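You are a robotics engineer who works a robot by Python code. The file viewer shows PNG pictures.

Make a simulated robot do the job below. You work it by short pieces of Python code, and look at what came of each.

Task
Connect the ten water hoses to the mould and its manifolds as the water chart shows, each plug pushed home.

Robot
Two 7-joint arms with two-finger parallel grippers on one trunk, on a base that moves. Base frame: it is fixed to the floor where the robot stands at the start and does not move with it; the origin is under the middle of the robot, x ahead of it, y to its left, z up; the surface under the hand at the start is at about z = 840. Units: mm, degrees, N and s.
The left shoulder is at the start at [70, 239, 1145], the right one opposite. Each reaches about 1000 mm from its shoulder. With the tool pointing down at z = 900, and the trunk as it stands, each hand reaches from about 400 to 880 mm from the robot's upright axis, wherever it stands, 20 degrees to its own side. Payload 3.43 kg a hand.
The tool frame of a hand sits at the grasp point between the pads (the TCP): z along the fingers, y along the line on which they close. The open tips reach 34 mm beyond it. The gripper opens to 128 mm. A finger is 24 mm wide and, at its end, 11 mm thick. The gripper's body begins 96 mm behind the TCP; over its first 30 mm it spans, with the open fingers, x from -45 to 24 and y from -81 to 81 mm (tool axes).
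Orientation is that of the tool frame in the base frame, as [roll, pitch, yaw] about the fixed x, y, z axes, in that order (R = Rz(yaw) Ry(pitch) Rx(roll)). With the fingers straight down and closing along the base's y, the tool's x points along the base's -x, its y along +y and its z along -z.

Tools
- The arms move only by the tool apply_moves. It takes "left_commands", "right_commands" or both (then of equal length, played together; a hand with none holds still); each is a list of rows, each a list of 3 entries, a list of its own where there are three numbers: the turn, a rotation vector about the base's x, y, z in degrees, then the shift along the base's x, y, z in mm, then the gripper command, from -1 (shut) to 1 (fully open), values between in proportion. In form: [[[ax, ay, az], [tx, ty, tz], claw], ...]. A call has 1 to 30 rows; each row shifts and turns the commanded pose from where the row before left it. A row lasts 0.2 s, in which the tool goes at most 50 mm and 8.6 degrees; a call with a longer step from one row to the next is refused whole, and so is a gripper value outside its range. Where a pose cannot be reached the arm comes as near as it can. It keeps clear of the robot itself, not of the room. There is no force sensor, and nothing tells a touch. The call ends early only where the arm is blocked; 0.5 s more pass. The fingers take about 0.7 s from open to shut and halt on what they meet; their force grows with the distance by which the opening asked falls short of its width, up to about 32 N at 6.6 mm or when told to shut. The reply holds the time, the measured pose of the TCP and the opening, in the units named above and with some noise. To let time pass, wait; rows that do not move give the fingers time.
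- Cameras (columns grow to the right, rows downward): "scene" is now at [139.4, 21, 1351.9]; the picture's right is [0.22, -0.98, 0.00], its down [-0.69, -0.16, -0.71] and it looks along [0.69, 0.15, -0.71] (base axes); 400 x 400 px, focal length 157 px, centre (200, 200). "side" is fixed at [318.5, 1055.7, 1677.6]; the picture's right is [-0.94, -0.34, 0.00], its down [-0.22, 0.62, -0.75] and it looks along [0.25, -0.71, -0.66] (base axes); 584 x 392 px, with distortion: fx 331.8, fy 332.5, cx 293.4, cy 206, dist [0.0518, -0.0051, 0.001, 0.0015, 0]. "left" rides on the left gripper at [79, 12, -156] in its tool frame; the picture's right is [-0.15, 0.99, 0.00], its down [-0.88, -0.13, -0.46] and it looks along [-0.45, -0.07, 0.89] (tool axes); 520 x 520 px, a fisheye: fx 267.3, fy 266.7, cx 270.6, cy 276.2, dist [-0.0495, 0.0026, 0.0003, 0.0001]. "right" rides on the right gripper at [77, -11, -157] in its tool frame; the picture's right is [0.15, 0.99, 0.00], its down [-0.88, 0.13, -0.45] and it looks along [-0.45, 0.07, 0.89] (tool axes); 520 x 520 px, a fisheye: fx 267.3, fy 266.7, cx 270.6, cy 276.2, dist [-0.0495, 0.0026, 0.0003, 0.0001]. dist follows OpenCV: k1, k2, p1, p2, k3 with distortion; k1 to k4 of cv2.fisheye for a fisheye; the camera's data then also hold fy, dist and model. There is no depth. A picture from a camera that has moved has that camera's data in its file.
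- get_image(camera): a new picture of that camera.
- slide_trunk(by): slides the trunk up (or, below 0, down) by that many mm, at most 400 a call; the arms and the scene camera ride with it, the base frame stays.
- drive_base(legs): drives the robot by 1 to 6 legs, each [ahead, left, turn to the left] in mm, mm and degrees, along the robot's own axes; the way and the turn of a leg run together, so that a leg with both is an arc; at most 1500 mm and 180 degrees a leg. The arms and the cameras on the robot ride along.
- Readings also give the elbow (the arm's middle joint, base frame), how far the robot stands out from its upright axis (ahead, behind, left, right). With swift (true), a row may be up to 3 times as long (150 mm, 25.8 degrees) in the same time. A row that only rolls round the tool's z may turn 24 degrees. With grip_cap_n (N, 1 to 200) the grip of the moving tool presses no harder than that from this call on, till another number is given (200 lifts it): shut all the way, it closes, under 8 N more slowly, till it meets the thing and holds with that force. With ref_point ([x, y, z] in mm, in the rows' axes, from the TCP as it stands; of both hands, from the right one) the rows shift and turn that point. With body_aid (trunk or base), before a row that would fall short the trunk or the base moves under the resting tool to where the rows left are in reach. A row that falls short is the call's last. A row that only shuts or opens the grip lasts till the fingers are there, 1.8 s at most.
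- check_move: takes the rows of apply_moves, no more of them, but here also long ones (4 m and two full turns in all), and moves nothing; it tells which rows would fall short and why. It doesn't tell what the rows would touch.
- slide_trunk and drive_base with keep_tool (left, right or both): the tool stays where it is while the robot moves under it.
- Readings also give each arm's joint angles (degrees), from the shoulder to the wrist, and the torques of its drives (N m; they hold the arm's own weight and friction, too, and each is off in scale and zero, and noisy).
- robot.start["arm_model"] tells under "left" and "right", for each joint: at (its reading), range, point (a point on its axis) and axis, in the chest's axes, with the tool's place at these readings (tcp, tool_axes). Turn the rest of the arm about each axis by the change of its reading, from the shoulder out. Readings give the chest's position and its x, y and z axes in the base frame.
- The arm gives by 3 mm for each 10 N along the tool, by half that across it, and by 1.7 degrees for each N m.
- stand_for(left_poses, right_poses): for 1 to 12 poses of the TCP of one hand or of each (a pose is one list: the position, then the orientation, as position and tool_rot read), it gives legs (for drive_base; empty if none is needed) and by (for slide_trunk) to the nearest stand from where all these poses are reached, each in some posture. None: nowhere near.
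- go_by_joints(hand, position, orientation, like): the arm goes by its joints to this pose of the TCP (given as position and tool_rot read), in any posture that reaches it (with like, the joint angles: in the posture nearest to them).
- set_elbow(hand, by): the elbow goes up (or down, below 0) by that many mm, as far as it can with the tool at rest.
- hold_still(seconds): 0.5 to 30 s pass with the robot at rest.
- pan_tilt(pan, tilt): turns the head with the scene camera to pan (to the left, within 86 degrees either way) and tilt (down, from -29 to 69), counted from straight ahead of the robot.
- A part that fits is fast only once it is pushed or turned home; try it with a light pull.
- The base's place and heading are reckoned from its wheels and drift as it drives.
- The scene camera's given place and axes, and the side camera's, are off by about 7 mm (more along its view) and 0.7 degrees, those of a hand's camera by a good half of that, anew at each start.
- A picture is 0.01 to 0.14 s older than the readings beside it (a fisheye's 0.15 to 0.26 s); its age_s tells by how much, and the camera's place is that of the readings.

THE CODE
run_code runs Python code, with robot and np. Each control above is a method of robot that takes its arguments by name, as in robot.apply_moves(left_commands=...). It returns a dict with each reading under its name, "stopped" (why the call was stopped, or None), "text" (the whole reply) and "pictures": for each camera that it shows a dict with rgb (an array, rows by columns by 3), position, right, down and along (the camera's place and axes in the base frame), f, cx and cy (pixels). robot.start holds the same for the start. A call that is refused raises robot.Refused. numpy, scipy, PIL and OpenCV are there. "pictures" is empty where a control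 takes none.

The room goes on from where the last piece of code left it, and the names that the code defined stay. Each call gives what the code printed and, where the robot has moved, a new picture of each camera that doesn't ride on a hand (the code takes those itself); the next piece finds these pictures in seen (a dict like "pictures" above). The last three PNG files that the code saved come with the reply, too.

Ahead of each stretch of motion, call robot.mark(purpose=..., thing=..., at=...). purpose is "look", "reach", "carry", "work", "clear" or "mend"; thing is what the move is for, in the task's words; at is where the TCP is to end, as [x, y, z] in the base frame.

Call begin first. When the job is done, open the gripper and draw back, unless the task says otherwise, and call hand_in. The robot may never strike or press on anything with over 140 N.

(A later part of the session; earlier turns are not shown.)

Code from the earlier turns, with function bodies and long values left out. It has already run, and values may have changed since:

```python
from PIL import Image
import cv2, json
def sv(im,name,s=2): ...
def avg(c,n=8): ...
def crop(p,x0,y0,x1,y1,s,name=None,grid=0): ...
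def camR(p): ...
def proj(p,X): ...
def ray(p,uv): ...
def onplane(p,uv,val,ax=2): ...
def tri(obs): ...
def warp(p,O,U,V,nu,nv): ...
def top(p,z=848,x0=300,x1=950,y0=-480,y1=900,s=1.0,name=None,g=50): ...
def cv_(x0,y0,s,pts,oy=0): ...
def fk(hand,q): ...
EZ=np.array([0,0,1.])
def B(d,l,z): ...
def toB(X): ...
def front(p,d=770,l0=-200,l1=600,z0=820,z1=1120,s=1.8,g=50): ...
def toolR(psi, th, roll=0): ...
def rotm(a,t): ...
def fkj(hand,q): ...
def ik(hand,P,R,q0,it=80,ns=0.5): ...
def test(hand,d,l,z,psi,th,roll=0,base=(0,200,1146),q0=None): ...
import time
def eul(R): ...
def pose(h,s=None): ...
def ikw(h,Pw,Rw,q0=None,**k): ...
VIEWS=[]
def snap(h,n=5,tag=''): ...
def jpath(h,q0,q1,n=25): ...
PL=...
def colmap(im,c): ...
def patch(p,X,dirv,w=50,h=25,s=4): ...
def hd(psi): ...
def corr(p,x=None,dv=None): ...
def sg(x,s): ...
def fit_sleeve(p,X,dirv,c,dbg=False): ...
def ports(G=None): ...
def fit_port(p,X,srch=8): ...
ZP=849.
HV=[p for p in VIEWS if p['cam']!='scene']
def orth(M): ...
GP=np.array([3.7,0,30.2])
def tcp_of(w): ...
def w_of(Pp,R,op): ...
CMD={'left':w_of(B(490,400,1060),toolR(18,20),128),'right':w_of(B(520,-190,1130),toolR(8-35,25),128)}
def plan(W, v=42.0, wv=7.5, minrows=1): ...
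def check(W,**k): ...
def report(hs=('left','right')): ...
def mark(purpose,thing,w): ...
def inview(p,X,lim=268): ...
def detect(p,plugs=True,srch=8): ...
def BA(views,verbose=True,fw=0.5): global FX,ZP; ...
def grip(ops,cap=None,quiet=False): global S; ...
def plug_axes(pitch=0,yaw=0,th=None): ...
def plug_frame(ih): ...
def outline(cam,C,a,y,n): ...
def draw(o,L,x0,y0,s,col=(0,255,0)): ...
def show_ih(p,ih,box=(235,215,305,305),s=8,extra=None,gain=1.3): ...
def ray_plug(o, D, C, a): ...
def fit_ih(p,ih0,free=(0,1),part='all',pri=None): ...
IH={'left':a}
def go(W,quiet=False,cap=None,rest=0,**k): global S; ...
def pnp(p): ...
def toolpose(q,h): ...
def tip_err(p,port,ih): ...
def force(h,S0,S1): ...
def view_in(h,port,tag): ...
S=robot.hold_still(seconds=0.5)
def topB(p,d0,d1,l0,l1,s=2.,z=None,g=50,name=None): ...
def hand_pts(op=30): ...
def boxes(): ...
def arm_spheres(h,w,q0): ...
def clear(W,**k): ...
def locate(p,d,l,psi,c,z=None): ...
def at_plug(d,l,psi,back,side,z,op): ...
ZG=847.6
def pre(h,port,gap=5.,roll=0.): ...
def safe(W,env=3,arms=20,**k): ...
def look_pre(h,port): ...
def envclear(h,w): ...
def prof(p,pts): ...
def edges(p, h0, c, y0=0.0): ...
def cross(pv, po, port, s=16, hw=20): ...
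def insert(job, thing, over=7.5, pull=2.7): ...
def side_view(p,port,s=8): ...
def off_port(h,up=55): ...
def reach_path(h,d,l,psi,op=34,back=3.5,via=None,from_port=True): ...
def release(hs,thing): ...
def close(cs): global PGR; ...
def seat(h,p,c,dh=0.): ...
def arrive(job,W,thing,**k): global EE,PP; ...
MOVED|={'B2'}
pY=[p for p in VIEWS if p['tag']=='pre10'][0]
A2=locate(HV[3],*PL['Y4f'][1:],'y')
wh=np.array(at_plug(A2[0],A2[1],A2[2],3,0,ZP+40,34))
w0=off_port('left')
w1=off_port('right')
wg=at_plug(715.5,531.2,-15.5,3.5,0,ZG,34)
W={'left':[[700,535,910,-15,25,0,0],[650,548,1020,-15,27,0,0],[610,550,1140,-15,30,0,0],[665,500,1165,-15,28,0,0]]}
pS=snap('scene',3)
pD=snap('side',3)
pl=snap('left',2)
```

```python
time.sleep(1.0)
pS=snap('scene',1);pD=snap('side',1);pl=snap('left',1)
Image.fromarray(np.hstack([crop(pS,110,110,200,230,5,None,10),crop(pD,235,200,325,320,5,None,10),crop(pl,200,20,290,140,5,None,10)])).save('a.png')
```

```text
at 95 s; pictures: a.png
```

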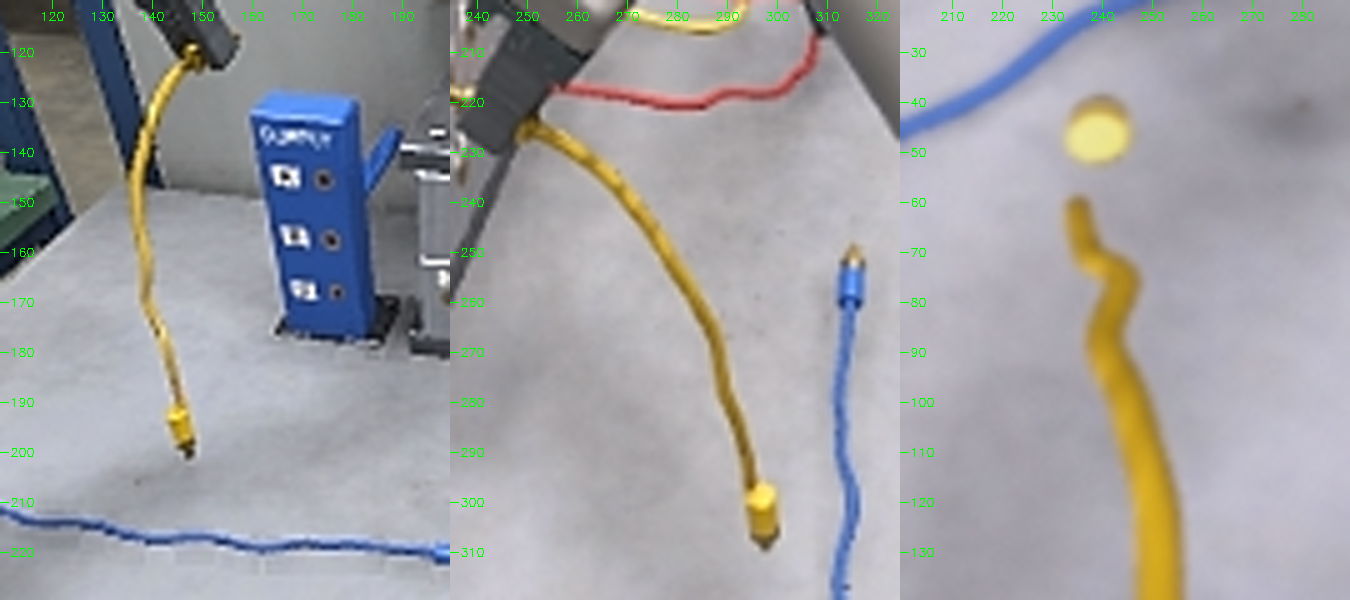

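```python
X,r=tri([(pS,(146,196)),(corr(pl),(237,55))]);print(toB(X),r)
X,r=tri([(pS,(146,196)),(pD,(295,300))]);print(toB(X),r)
wp=pre('left','8',6)
W={'left':[[705,470,1130,-18,27,0,0],[712,390,1055,-22,25,0,0],[716,328,975,-14,25,0,0],wp]}
safe(W,v=34)
```

```text
[541.8  523.78 921.  ] [1.4, 3.5]
[549.96 526.57 919.49] [2.4, 3.7]
N 12 {'left jointmargin': (22.6, 3), 'arms': (187.7, 12)}
12 rows: every row is in reach
at 95 s; pictures: scene, side
```

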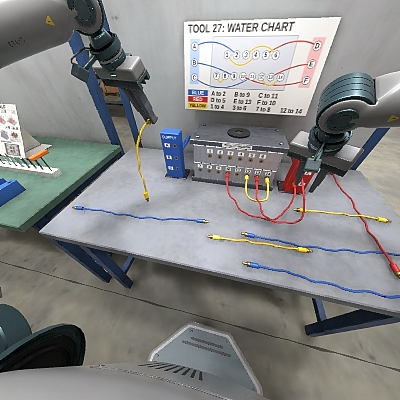

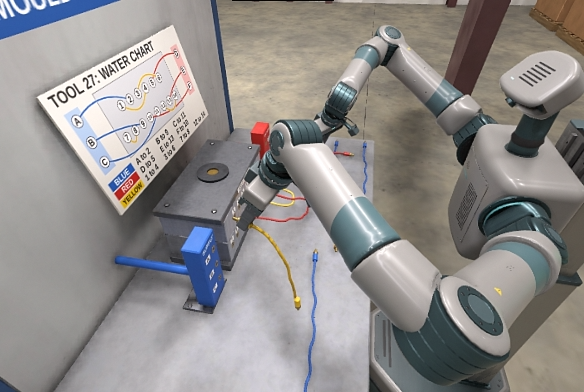

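```python
W={'left':[[708,500,1118,-22,26,0,0],[714,420,1050,-26,25,0,0],[718,340,970,-16,25,0,0],wp]}
def arrive(job,W,thing,v=42.,**k):
    global PP,EE
    if not safe(W,v=v,**k): return
    mark('carry',f"{thing}, to port {' and '.join(job.values())}",list(W.values())[0][-1]);go(W,rest=2,v=v)
    PP={};EE={};ims=[]
    for h,port in job.items():
        PP[h],EE[h],im=look_pre(h,port);ims.append(im);print(list(PP[h]['obs']))
    Image.fromarray(np.hstack([cv2.resize(PP[h]['rgb'],None,fx=1.45,fy=1.45,interpolation=cv2.INTER_CUBIC) for h in job])).save('a.png')
    Image.fromarray(np.hstack(ims)).save('b.png')
    if len(job)==2: Image.fromarray(np.hstack([cross(PP['right'],PP['left'],job['left']),cross(PP['left'],PP['right'],job['right'])])).save('c.png')
arrive({'left':'8'},W,'second yellow hose',v=32)
pr=snap('right',3);detect(pr,False);Image.fromarray(cross(pr,PP['left'],'8')).save('c.png')
```

```text
N 13 {'left jointmargin': (13.1, 3), 'arms': (187.7, 13)}
13 rows: every row is in reach
t 99.1 rows 15
left cmd [733.94 310.94 914.48  -0.    25.     0.     0.  ] meas-cmd [-0.55  0.17 -1.2  -0.32  0.1   0.18] open 14.6 q [ 104.   27. -109.   97. -104.   68. -105.]
left 8: tip-port (d,l,z) [-7.53 -1.32 -0.42] plug yaw -0.2 pitch-up 0.1 n 5 rms 0.06 vis-reading [-0.98 -1.34  0.7   0.07  0.02  0.12]
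['6', '7', '11', 'C', 'B']
at 99 s; pictures: scene, side, a.png, b.png, c.png
```

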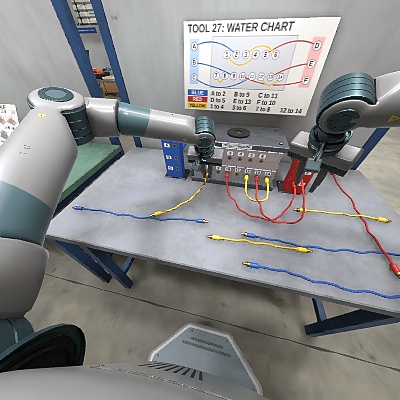

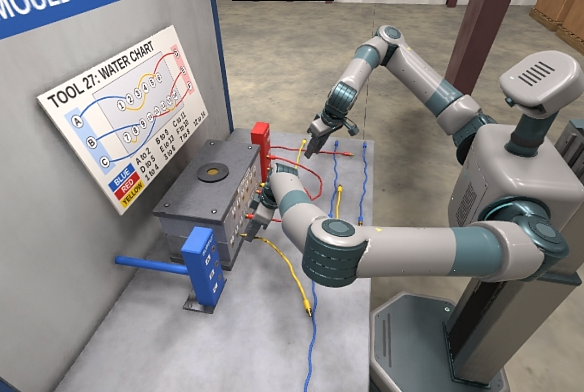

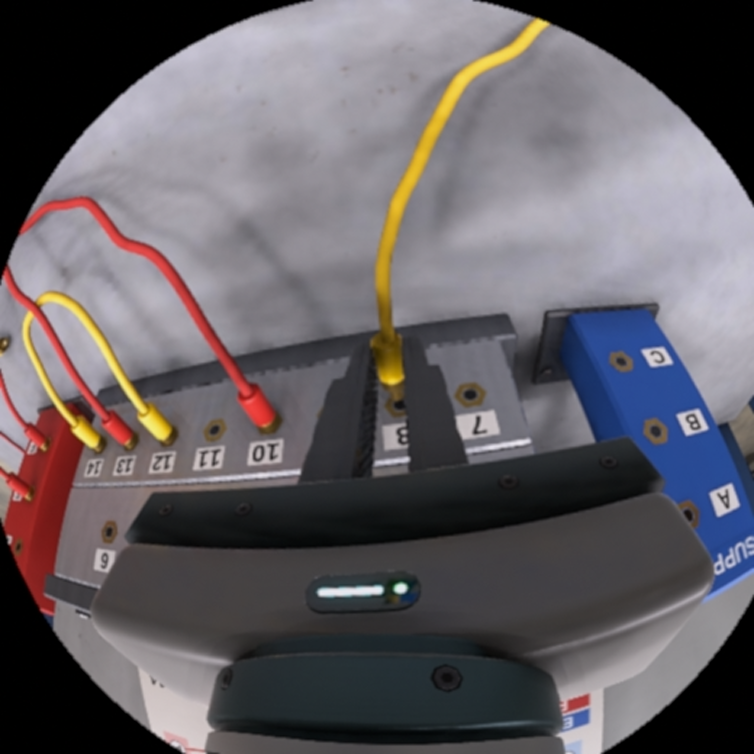

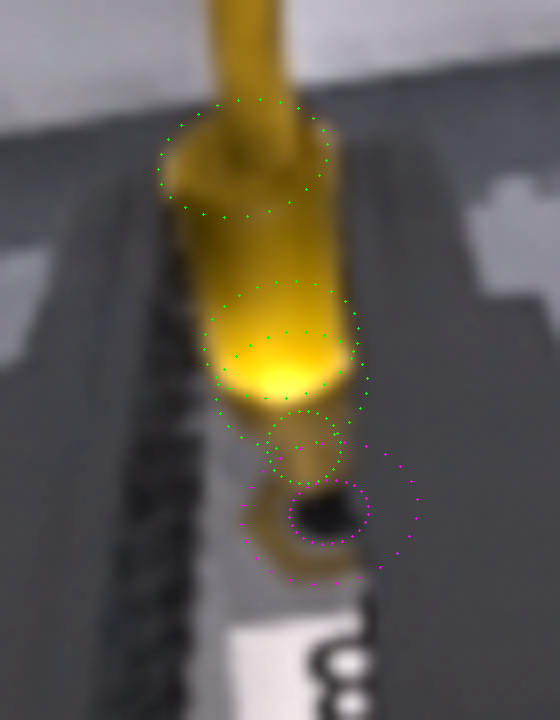

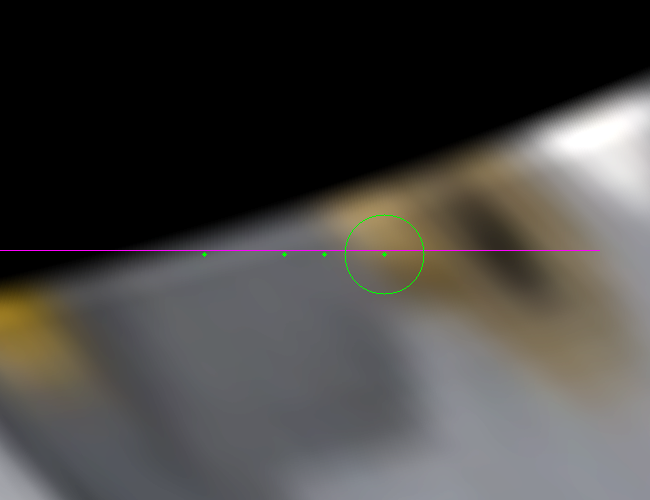

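```python
e=EE['left'].copy();e[1]=-0.9;e[2]=-0.3;e[0]=-6.8
ok=insert({'left':('8',e)},'second yellow hose')
pS=snap('scene',4);topB(corr(pS),400,800,250,700,2.4,name='a.png',g=20)
```

```text
left feed depth 7.5 F [5.61 2.05 2.5 ]
left press depth 15.9 F [15.62  1.57  1.04]
left pull: cmd 12.8 depth 15.6 F [-5.18  3.59  3.35] open 14.6 t 102.7
left 8: tip-port (d,l,z) [15.13 -0.28 -0.77] plug yaw -0.4 pitch-up 0.1 n 6 rms 0.08 vis-reading [-0.68  0.16  0.26  0.    0.   -0.09]
8 HOME
at 103 s; pictures: scene, side, ins.png, a.png
```

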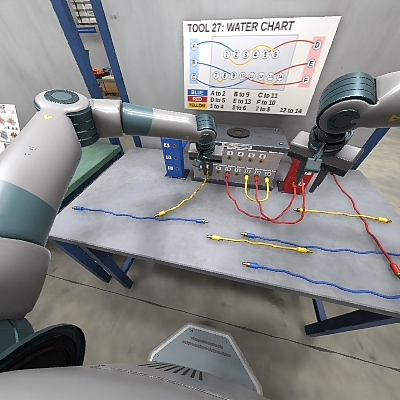

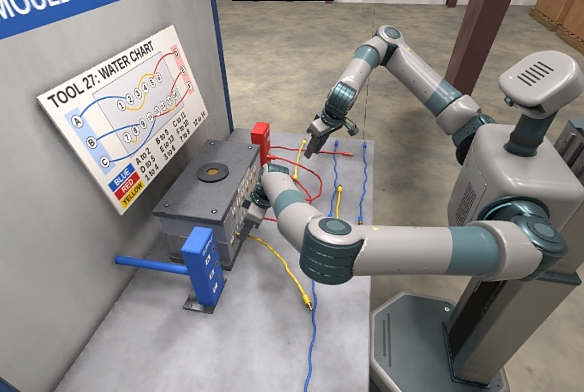

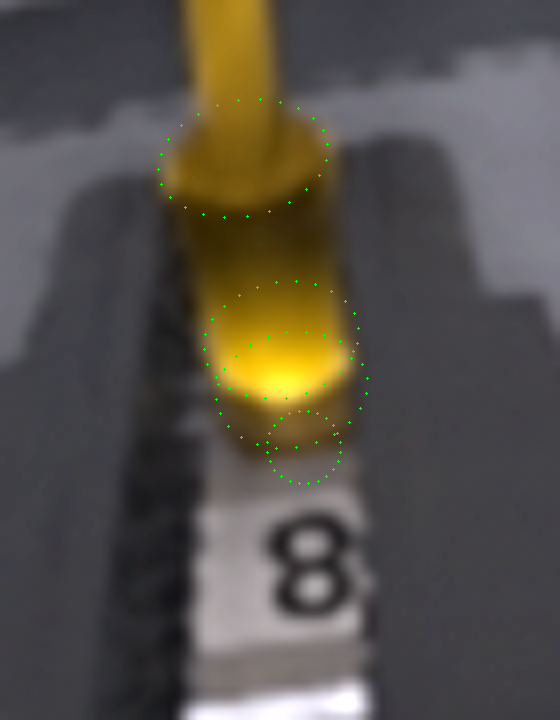

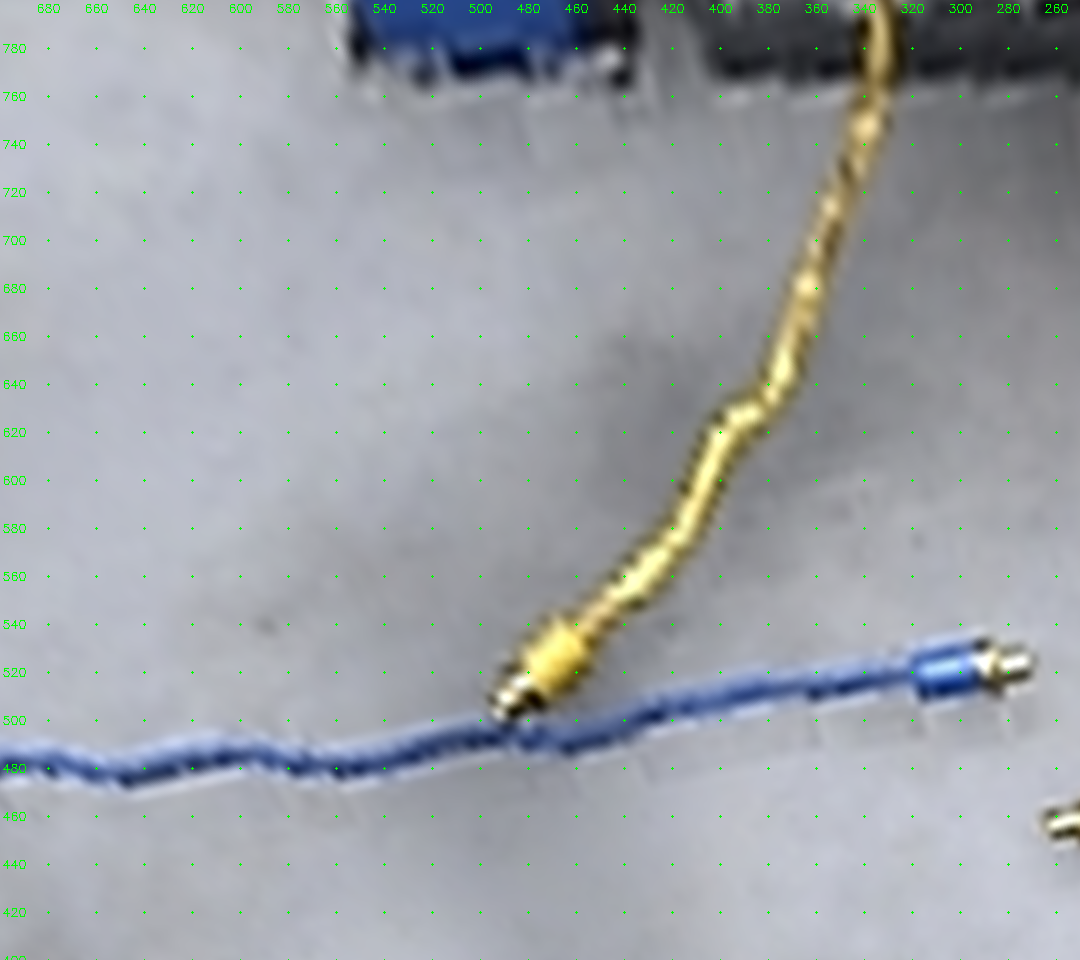

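```python
CMD['left'][6]=28
wh=np.array(at_plug(528,463,138,3,0,ZP+38,27))
W={'left':[off_port('left'),[610,410,975,65,25,0,27],[535,457,915,130,25,0,27],wh]}
if safe(W):
    release(['left'],'second yellow hose, plug in 8')
    mark('reach','second yellow hose, free plug',wh);go(W,rest=2)
    pl=snap('left',4,'hovY4n');A=locate(pl,528,463,138,'y');sv(pl['rgb'],'a.png',2)
def foot(p,A,op,back=3.5,side=0,name='b.png',R=50):
    d,l,psi=A;o=topB(corr(p),d-R,d+R,l-R,l+R,8,g=10,z=ZP-2)
    a=hd(psi);n=np.cross(EZ,a);c=B(d,l,0)+n*side-a*back
    for sg_ in(-1,1):
        for u1 in(7,16):
            pts=[toB(c+a*u+n*sg_*v) for u,v in((-9,op/2+1.2),(u1,op/2+1.2),(u1,op/2+12),(-9,op/2+12))]
            cv2.polylines(o,[np.array([[(l+R-p_[1])*8,(d+R-p_[0])*8] for p_ in pts],np.int32)],True,(0,255,255),1)
    if name: Image.fromarray(o).save(name)
    return o
foot(pl,A,27,5);
```

```text
N 22 {'left jointmargin': (19.5, 17), 'left mould': (8.8, 0), 'arms': (172.3, 8)}
22 rows: every row is in reach
t 108.6 rows 24
left cmd [530.23 460.99 885.57 138.    25.     0.    27.  ] meas-cmd [-1.71  0.05  0.63 -0.26  0.2   0.09] open 28.0 q [ 107.   35. -117.  102.  -71.   94.   19.]
plug at 526.2 465.1 psi 123.7 rms 0.17
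at 109 s; pictures: scene, side, a.png, b.png
```

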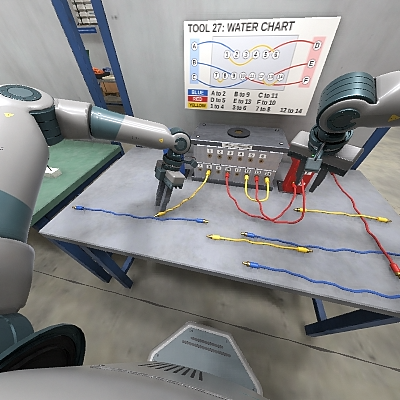

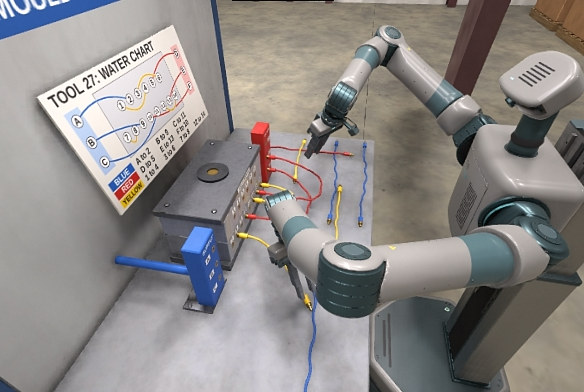

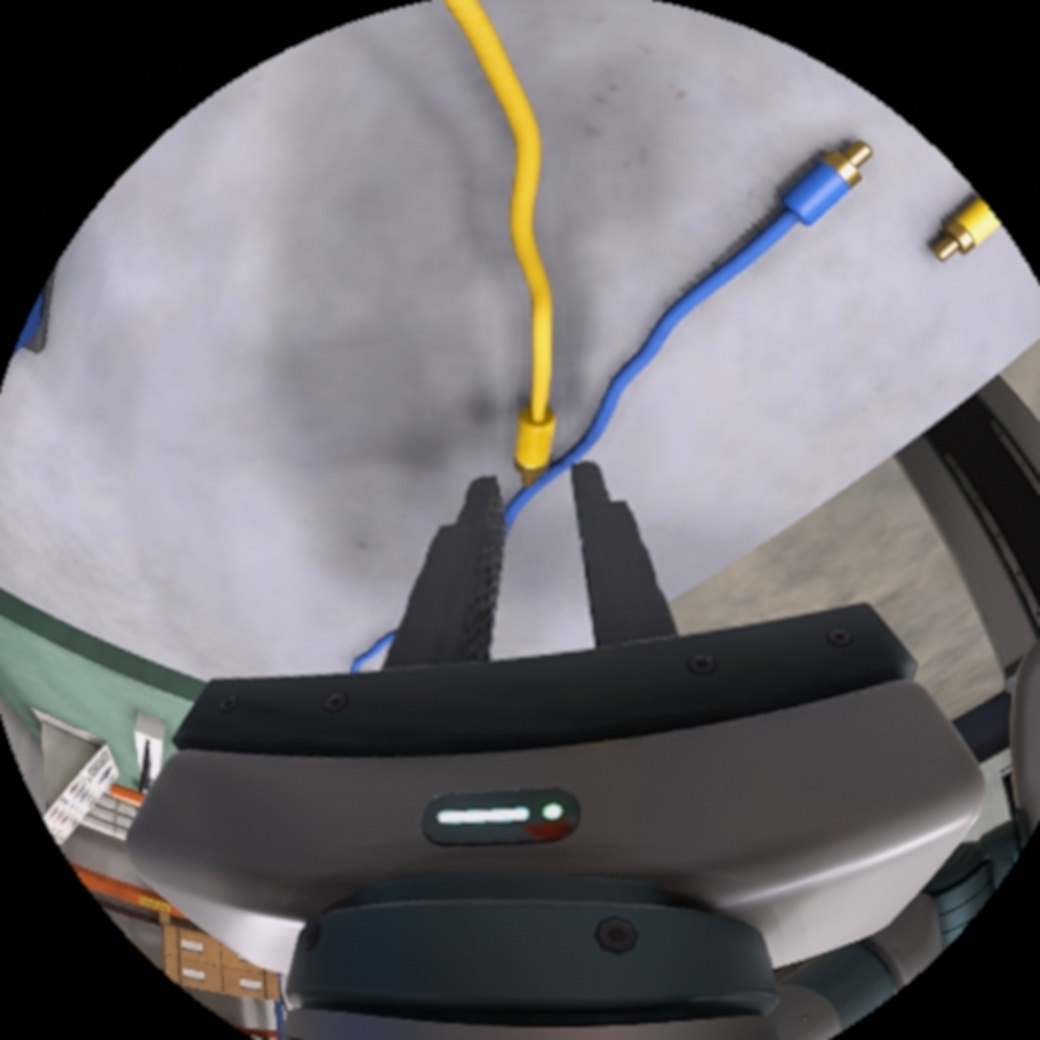

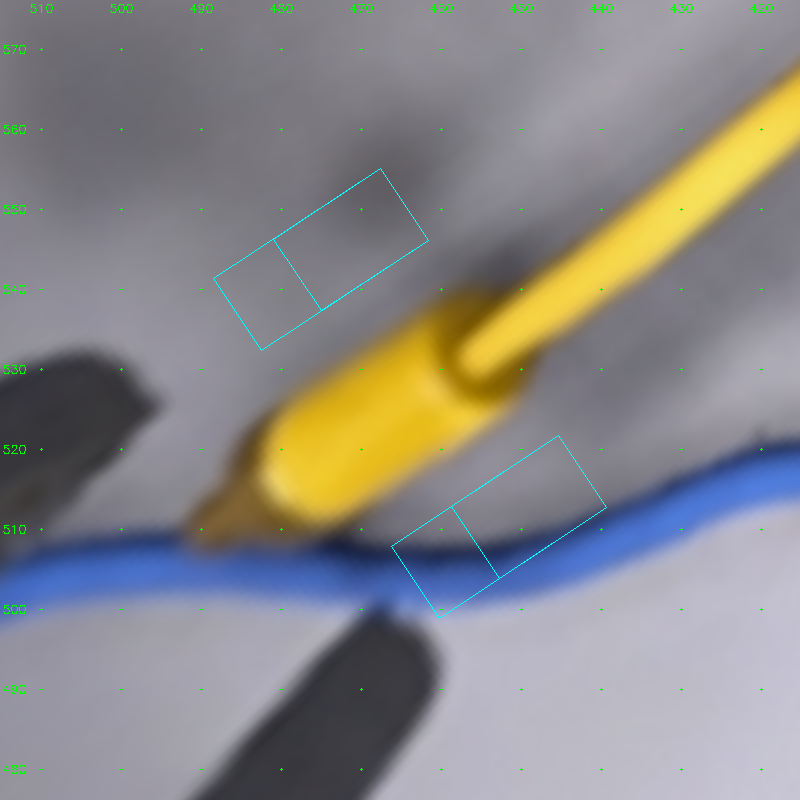

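```python
wg=np.array(at_plug(A[0],A[1],A[2]+1,8,-1.0,ZG+2.6,24));wg[4]=18;wm_=wg.copy();wm_[2]+=14
mark('reach','second yellow hose, free plug',wg);go({'left':[wm_,wg]},v=18,wv=6,quiet=True)
grip({'left':0});pg=snap('left',4,'grip');pr=snap('right',3);pD=snap('side',3)
tip,yc,ss,v=edges(pg,0,'y');print(tip,yc)
IH['left']=np.array([3,0,0,0,0.])
Image.fromarray(np.hstack([show_ih(pg,IH['left']),crop(pD,280,265,340,337,10)])).save('a.png')
```

```text
t 111.4
left cmd [531.57 459.11 850.2  124.67  18.     0.     0.  ] meas-cmd [-0.92 -1.57 -0.38 -0.17 -0.1   0.  ] open 14.2 q [ 104.   38. -117.  109.  -81.   87.   12.]
code45:15: RuntimeWarning: invalid value encountered in scalar divide
  yc=y0+(ys*s2).sum()/s2.sum()
54.599999999999696 nan
at 111 s; pictures: scene, side, a.png
```

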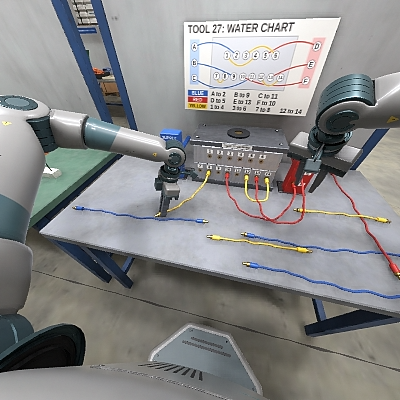

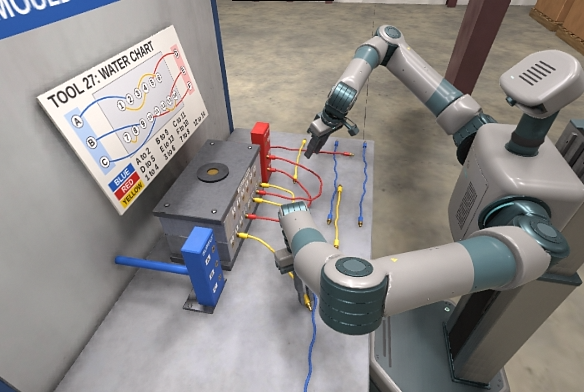

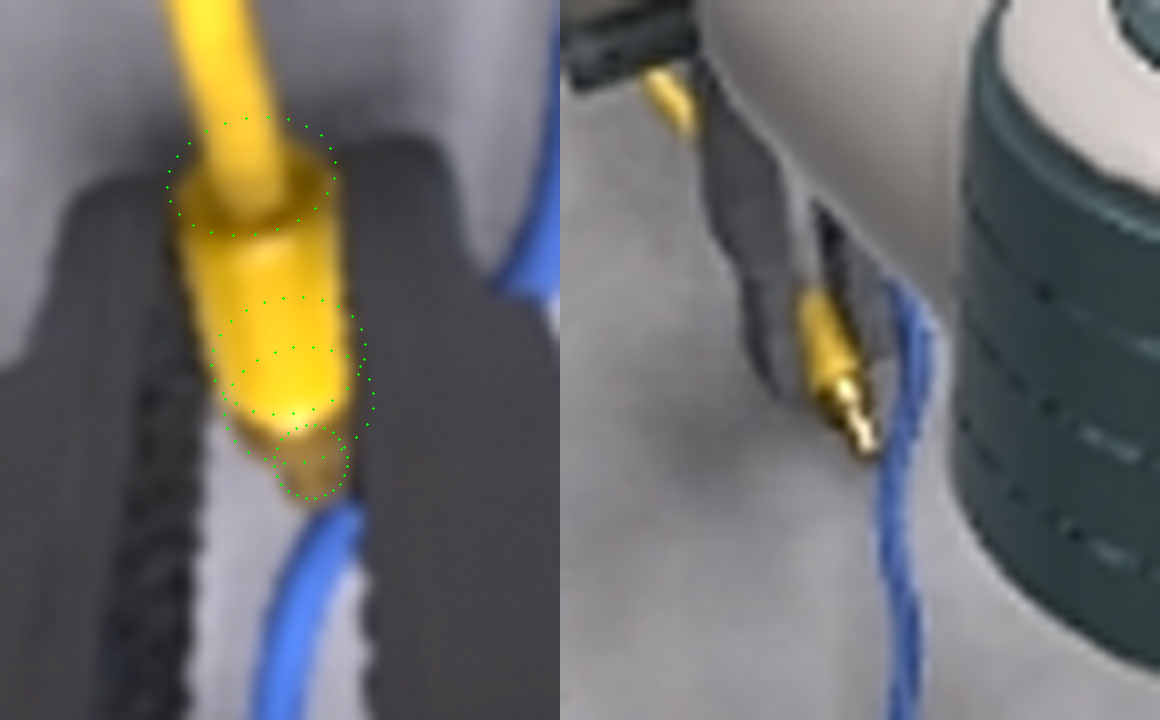

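```python
IH['left']=np.array([4.2,0,0,0.5,0]);wp=pre('left','7',6)
W={'left':[[548,458,885,118,21,0,0],[635,445,925,68,25,0,0],[700,380,925,18,25,0,0],wp]}
arrive({'left':'7'},W,'second yellow hose')
```

```text
N 19 {'left jointmargin': (20.0, 4), 'arms': (211.2, 13)}
19 rows: every row is in reach
t 115.7 rows 21
left cmd [731.   354.46 913.76  -0.    25.5    0.     0.  ] meas-cmd [ 0.21 -0.69  0.23 -0.06  0.2   0.09] open 14.1 q [ 107.   31. -113.  100. -104.   65. -107.]
left 7: tip-port (d,l,z) [-7.42  0.29  0.16] plug yaw 0.1 pitch-up 0.2 n 5 rms 0.04 vis-reading [-1.63  0.88 -0.21  0.19  0.02  0.03]
['5', '6', '9', '11', 'C']
at 116 s; pictures: scene, side, a.png, b.png
```

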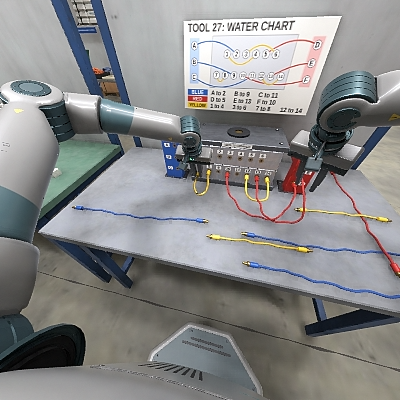

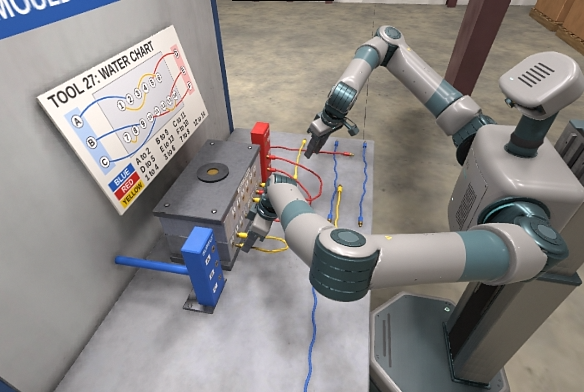

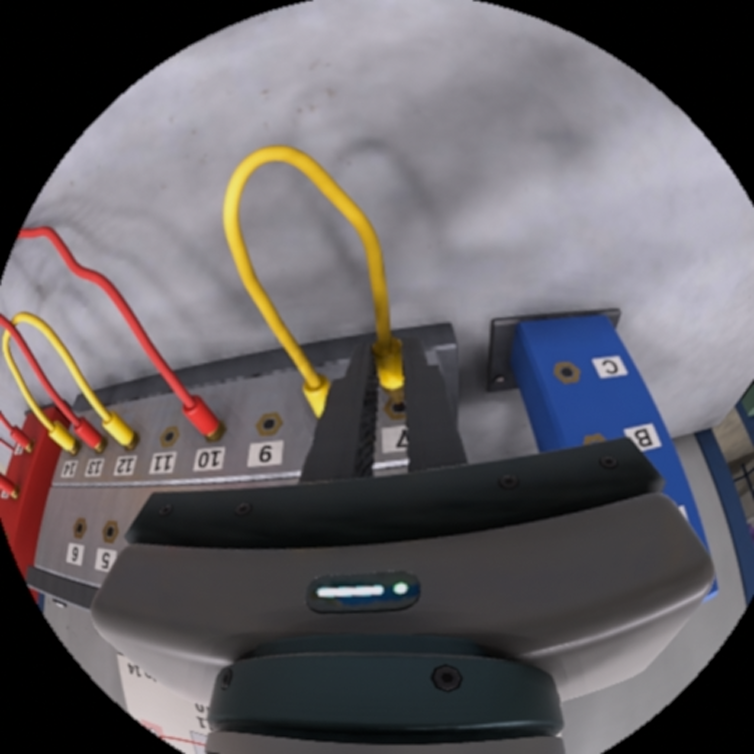

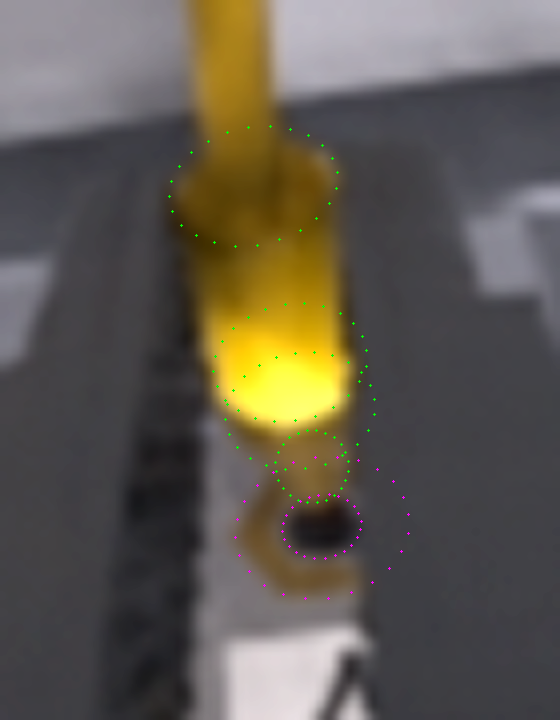

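```python
e=EE['left'].copy();e[0]=-6.7
ok=insert({'left':('7',e)},'second yellow hose')
pY=[p for p in VIEWS if p['tag']=='hovY4n'][0];Ar=locate(pY,*PL['B1r'][1:],'b');print(PL['B1r'],PL['B1l'])
pS=snap('scene',4);topB(corr(pS),400,800,250,900,2,name='a.png',g=50)
Al=locate(HV[3],*PL['B1l'][1:],'b');locate(HV[0],*PL['B1l'][1:],'b')
```

```text
left feed depth 7.6 F [ 3.68 -1.75 -1.26]
left press depth 16.3 F [14.47 -4.11 -1.38]
left pull: cmd 12.8 depth 14.7 F [-6.12 -1.96  0.68] open 14.1 t 119.2
left 7: tip-port (d,l,z) [15.21  0.14 -0.26] plug yaw 0.1 pitch-up 0.5 n 5 rms 0.03 vis-reading [-0.41  0.33 -0.05 -0.09 -0.04  0.2 ]
7 HOME
plug at 526.8 301.0 psi -85.4 rms 0.18
('b', 525.1728189851102, 303.7354024022511, -85) ('b', 482.0850023297043, 823.2381845402183, 95)
plug at 482.0 823.0 psi 95.1 rms 0.08
plug at 479.5 824.5 psi 95.7 rms 0.08
at 119 s; pictures: scene, side, ins.png, a.png
```

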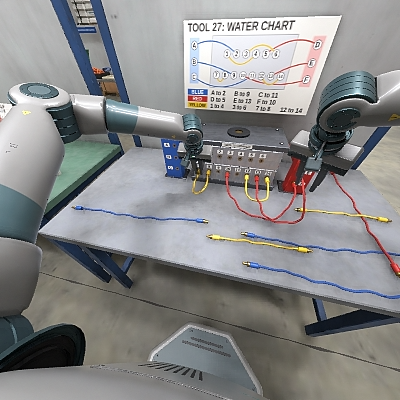

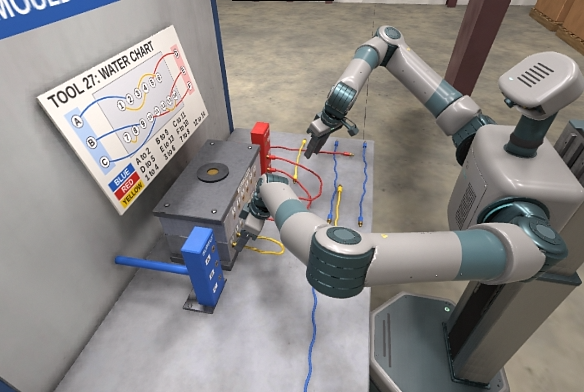

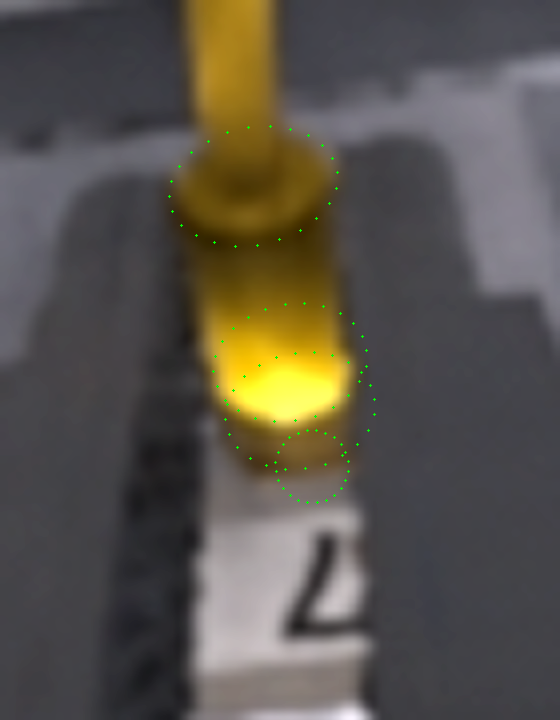

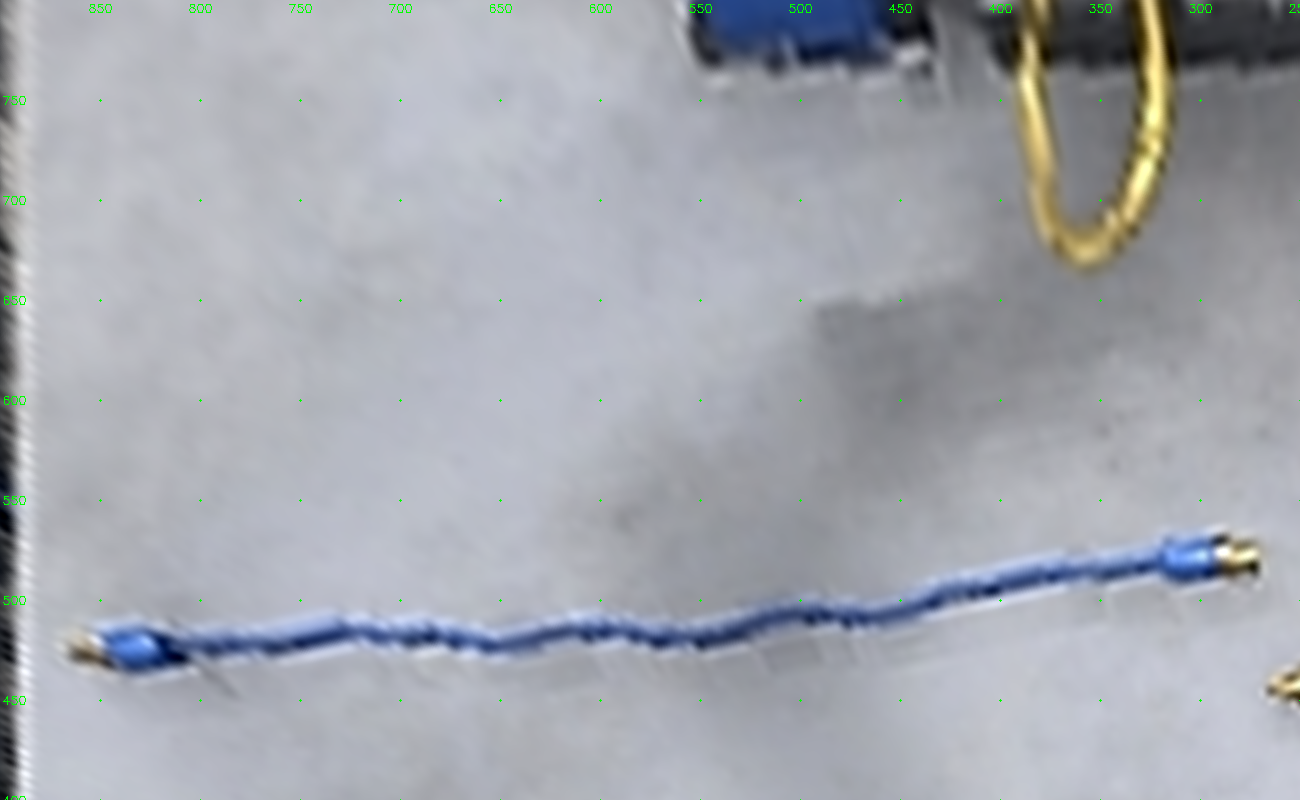

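```python
CMD['left'][6]=28
hl=np.array(at_plug(481,823,95,3,0,ZP+36,34));hr=np.array(at_plug(526,302,-85,3,0,ZP+36,34))
gl=hl.copy();gl[2]=ZG;gr=hr.copy();gr[2]=ZG
w1=CMD['right'].copy();w1[1]+=15;w1[3]-=3
W={'left':[off_port('left'),[590,620,985,50,25,0,34],hl],'right':[w1,[555,150,1000,-60,25,0,34],hr]}
W2={'left':W['left']+[gl],'right':W['right']+[gr]}
if safe(W2):
    release(['left'],'second yellow hose, plug in 7')
    mark('reach','blue hose, both plugs',gl);go(W,rest=2)
    pl=snap('left',4,'hovB1l');pr=snap('right',4,'hovB1r');Al=locate(pl,481,823,95,'b');Ar=locate(pr,526,302,-85,'b')
    Image.fromarray(np.hstack([foot(pl,Al,34,name=None,R=40),foot(pr,Ar,34,name=None,R=40)])).save('a.png')
```

```text
N 18 {'left jointmargin': (13.4, 14), 'left mould': (11.9, 0), 'right jointmargin': (7.6, 17), 'arms': (160.8, 13)}
18 rows: every row is in reach
t 125.0 rows 19
left cmd [481.26 820.01 883.57  95.    25.     0.    34.  ] meas-cmd [ 0.26  1.06  0.22 -0.17  0.1   0.27] open 33.2 q [ 117.   78. -124.  111. -108.   96.  -54.]
right cmd [525.74 304.99 883.57 -85.    25.     0.    34.  ] meas-cmd [-0.03  0.13  0.5   0.02  0.   -0.18] open 33.2 q [ 106.  -15. -112.   80.  -72.   92.   -8.]
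plug at 483.2 822.5 psi 94.5 rms 0.09
plug at 526.2 300.9 psi -85.7 rms 0.09
at 125 s; pictures: scene, side, a.png
```

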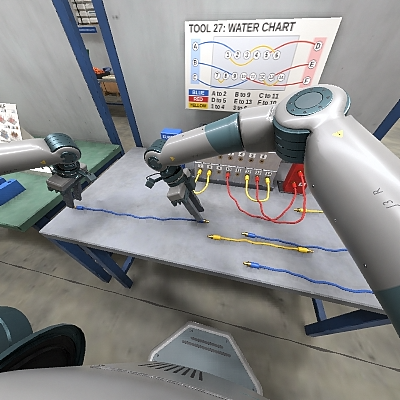

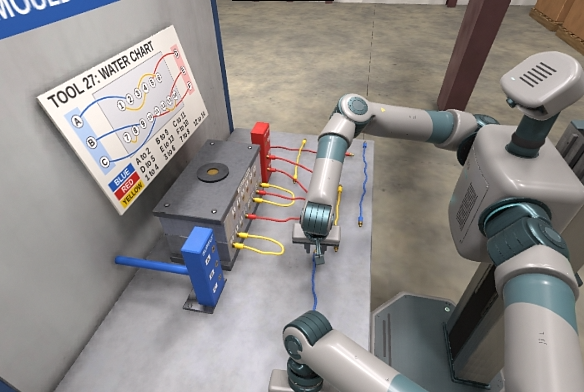

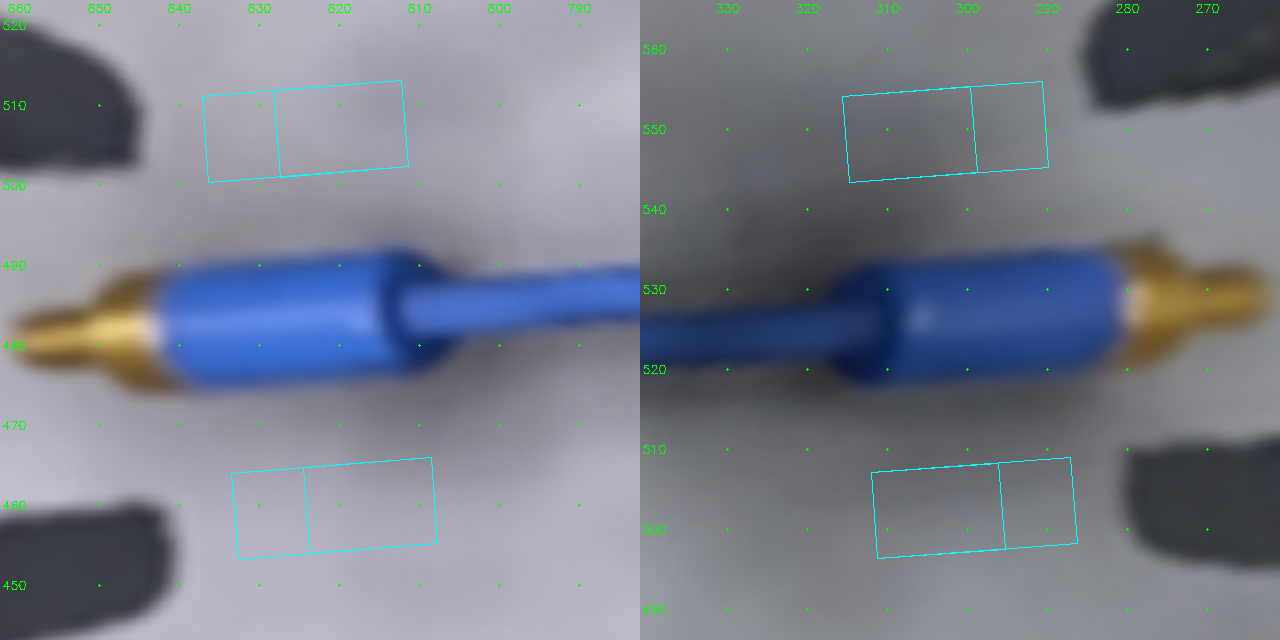

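```python
def down_close(A,c,thing,op=34):
    W={h:[at_plug(*a,3.5+(1.5 if c=='y' else 0),0,ZG,op)] for h,a in A.items()}
    mark('reach',thing,list(W.values())[0][0]);go(W,v=25,quiet=True);close({h:c for h in A})
down_close({'left':Al,'right':Ar},'b','blue hose, both plugs');MOVED.add('B1')
if all(0<IH[h][0]<8 and 13<S[h+'_opening']<16 for h in IH):
    wl=pre('left','C',6);wr=pre('right','11',6)
    W={'left':[[495,800,888,90,25,0,0],[615,620,950,50,25,0,0],[710,485,930,6,25,0,0],wl],
       'right':[[535,296,888,-82,25,0,0],[620,225,965,-45,25,0,0],[712,181,952,-4,25,0,0],wr]}
    arrive({'left':'C','right':'11'},W,'blue hose')
```

```text
t 126.8
left cmd [483.52 818.98 847.6   94.52  25.     0.     0.  ] meas-cmd [-1.61 -0.94 -0.42 -0.12  0.1   0.  ] open 14.5 q [ 113.   77. -125.  110. -110.   92.  -52.]
right cmd [525.92 304.41 847.6  -85.71  25.     0.     0.  ] meas-cmd [-0.95 -1.18  0.98  0.23  0.1  -0.18] open 14.3 q [ 104.  -16. -116.   79.  -73.   90.   -7.]
left seat [31.33   nan -0.27  0.    0.  ]
Traceback (most recent call last):
  File "code52", line 15, in close
    Image.fromarray(np.hstack([seat(h,PGR[h],c) for h,c in cs.items()])).save('seat.png')
                               ~~~~^^^^^^^^^^^^
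  File "code53", line 7, in seat
    IH[h]=np.array([s,yc,h0,0,0]);print(h,'seat',IH[h]);return show_ih(p,IH[h],gain=1.2)
                                                               ~~~~~~~^^^^^^^^^^^^^^^^^^
  File "code25", line 19, in show_ih
    draw(o,outline(cam,*plug_frame(ih)),box[0],box[1],s)
    ~~~~^^^^^^^^^^^^^^^^^^^^^^^^^^^^^^^^^^^^^^^^^^^^^^^^
  File "code25", line 16, in draw
    for pt in l[::2]: cv2.circle(o,(int(round((pt[0]-x0+.5)*s-.5)),int(round((pt[1]-y0+.5)*s-.5))),1,col,-1)
                                        ~~~~~^^^^^^^^^^^^^^^^^^^^
ValueError: cannot convert float NaN to integer
at 127 s; pictures: scene, side
```

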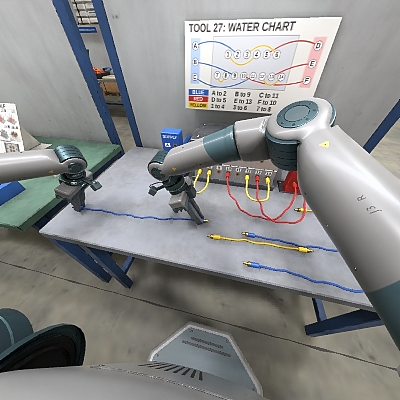

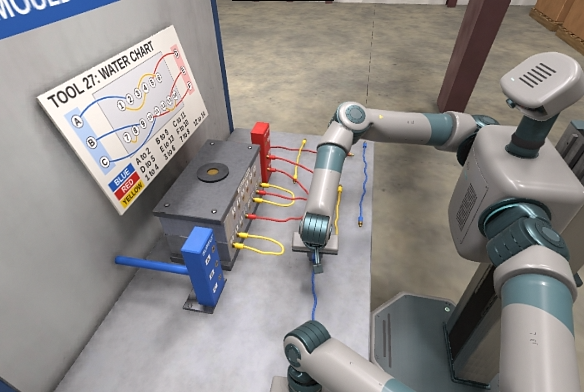

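```python
def edges(p,h0,c,y0=0.):
    a,y,n=plug_axes();ss=np.arange(-30,70,.2)
    def line(yy): return prof(p,GP+h0*n+yy*y+ss[:,None]*a)
    v=np.mean([line(y0+k) for k in(-1.7,0,1.7)],0);sat=(v[:,0]-v[:,2])/(v.sum(1)+30)*3
    brass=(sat>0.25)&(ss>18);i0=np.where(brass)[0].min();i=i0
    while i+12<len(ss) and brass[i+1:i+12].any(): i+=1
    ib=slice(max(i-25,0),i+25)
    g=np.gradient(cv2.GaussianBlur(v[:,2][:,None],(0,0),2)[:,0]);tip=ss[ib][g[ib].argmax()]
    m=(ss>tip-5.5)&(ss<tip-4)
    ys=np.arange(-7,7.01,.25);Lr=np.array([line(y0+k)[m].mean(0) for k in ys]);s2=np.clip((Lr[:,0]-Lr[:,2])/(Lr.sum(1)+30)*3-0.12,0,None)
    yc=y0+(ys*s2).sum()/max(s2.sum(),1e-6)
    return tip,float(np.clip(yc,-.8,.8)),ss,None
MOVED.add('B1')
Image.fromarray(np.hstack([seat(h,PGR[h],'b') for h in PGR])).save('seat.png')
```

```text
left seat [ 2.59  0.22 -0.27  0.    0.  ]
right seat [ 4.24 -0.   -0.69  0.    0.  ]
at 127 s; pictures: seat.png
```

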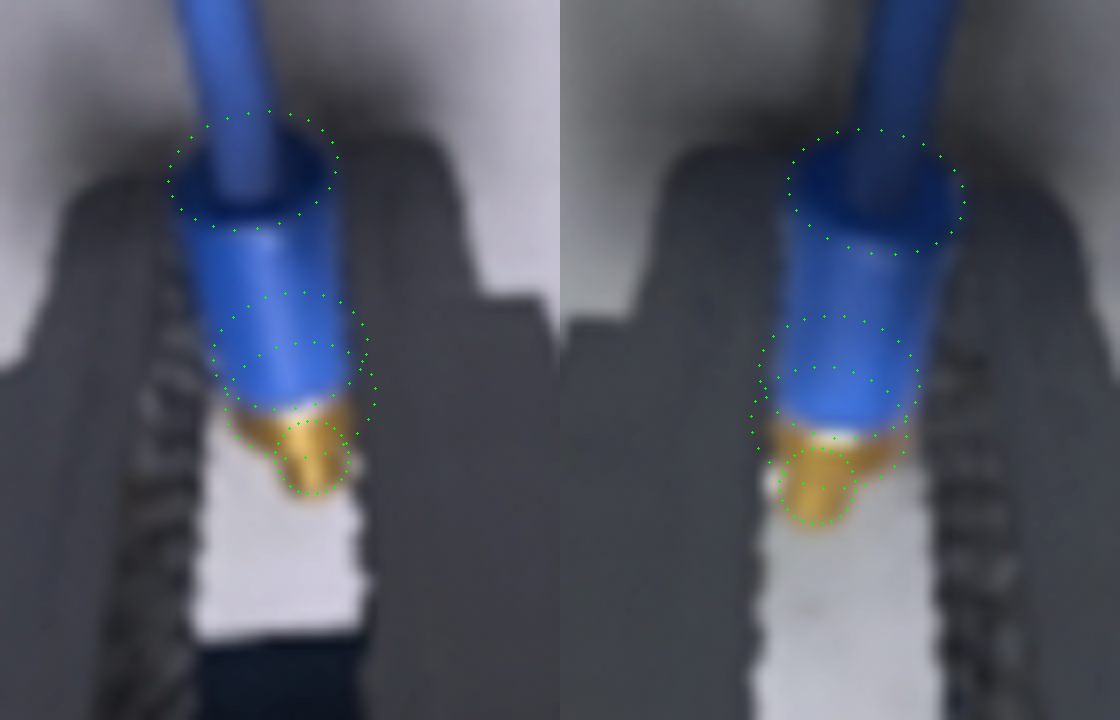

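```python
wl=pre('left','C',6);wr=pre('right','11',6)
W={'left':[[495,800,888,90,25,0,0],[615,620,950,50,25,0,0],[710,485,930,6,25,0,0],wl],
   'right':[[535,296,888,-82,25,0,0],[620,225,965,-45,25,0,0],[712,181,952,-4,25,0,0],wr]}
arrive({'left':'C','right':'11'},W,'blue hose')
```

```text
N 16 {'left jointmargin': (16.1, 3), 'right jointmargin': (7.7, 0), 'arms': (121.1, 6)}
16 rows: every row is in reach
t 130.8 rows 18
left cmd [732.4  470.66 904.23  -0.    25.     0.     0.  ] meas-cmd [-1.62 -1.11 -0.43  0.06  0.2  -0.09] open 14.5 q [ 106.   44. -114.  101. -103.   62. -118.]
right cmd [730.79 178.46 914.49  -0.    25.     0.     0.  ] meas-cmd [ 0.66 -0.54 -0.2  -0.2   0.1   0.  ] open 14.3 q [ 106.   14. -112.   91. -100.   66. -100.]
left C: tip-port (d,l,z) [-8.4  -2.09  0.1 ] plug yaw -0.1 pitch-up 0.2 n 4 rms 0.08 vis-reading [-0.79 -0.94  0.38 -0.11  0.03  0.04]
['3', '4', '5', '9']
right 11: tip-port (d,l,z) [-6.01 -1.06 -1.2 ] plug yaw -0.0 pitch-up 0.2 n 5 rms 0.05 vis-reading [-0.67 -0.52 -1.13  0.19  0.11  0.03]
['9', 'C', 'B', 'A', 'D']
at 131 s; pictures: scene, side, a.png, b.png, c.png
```

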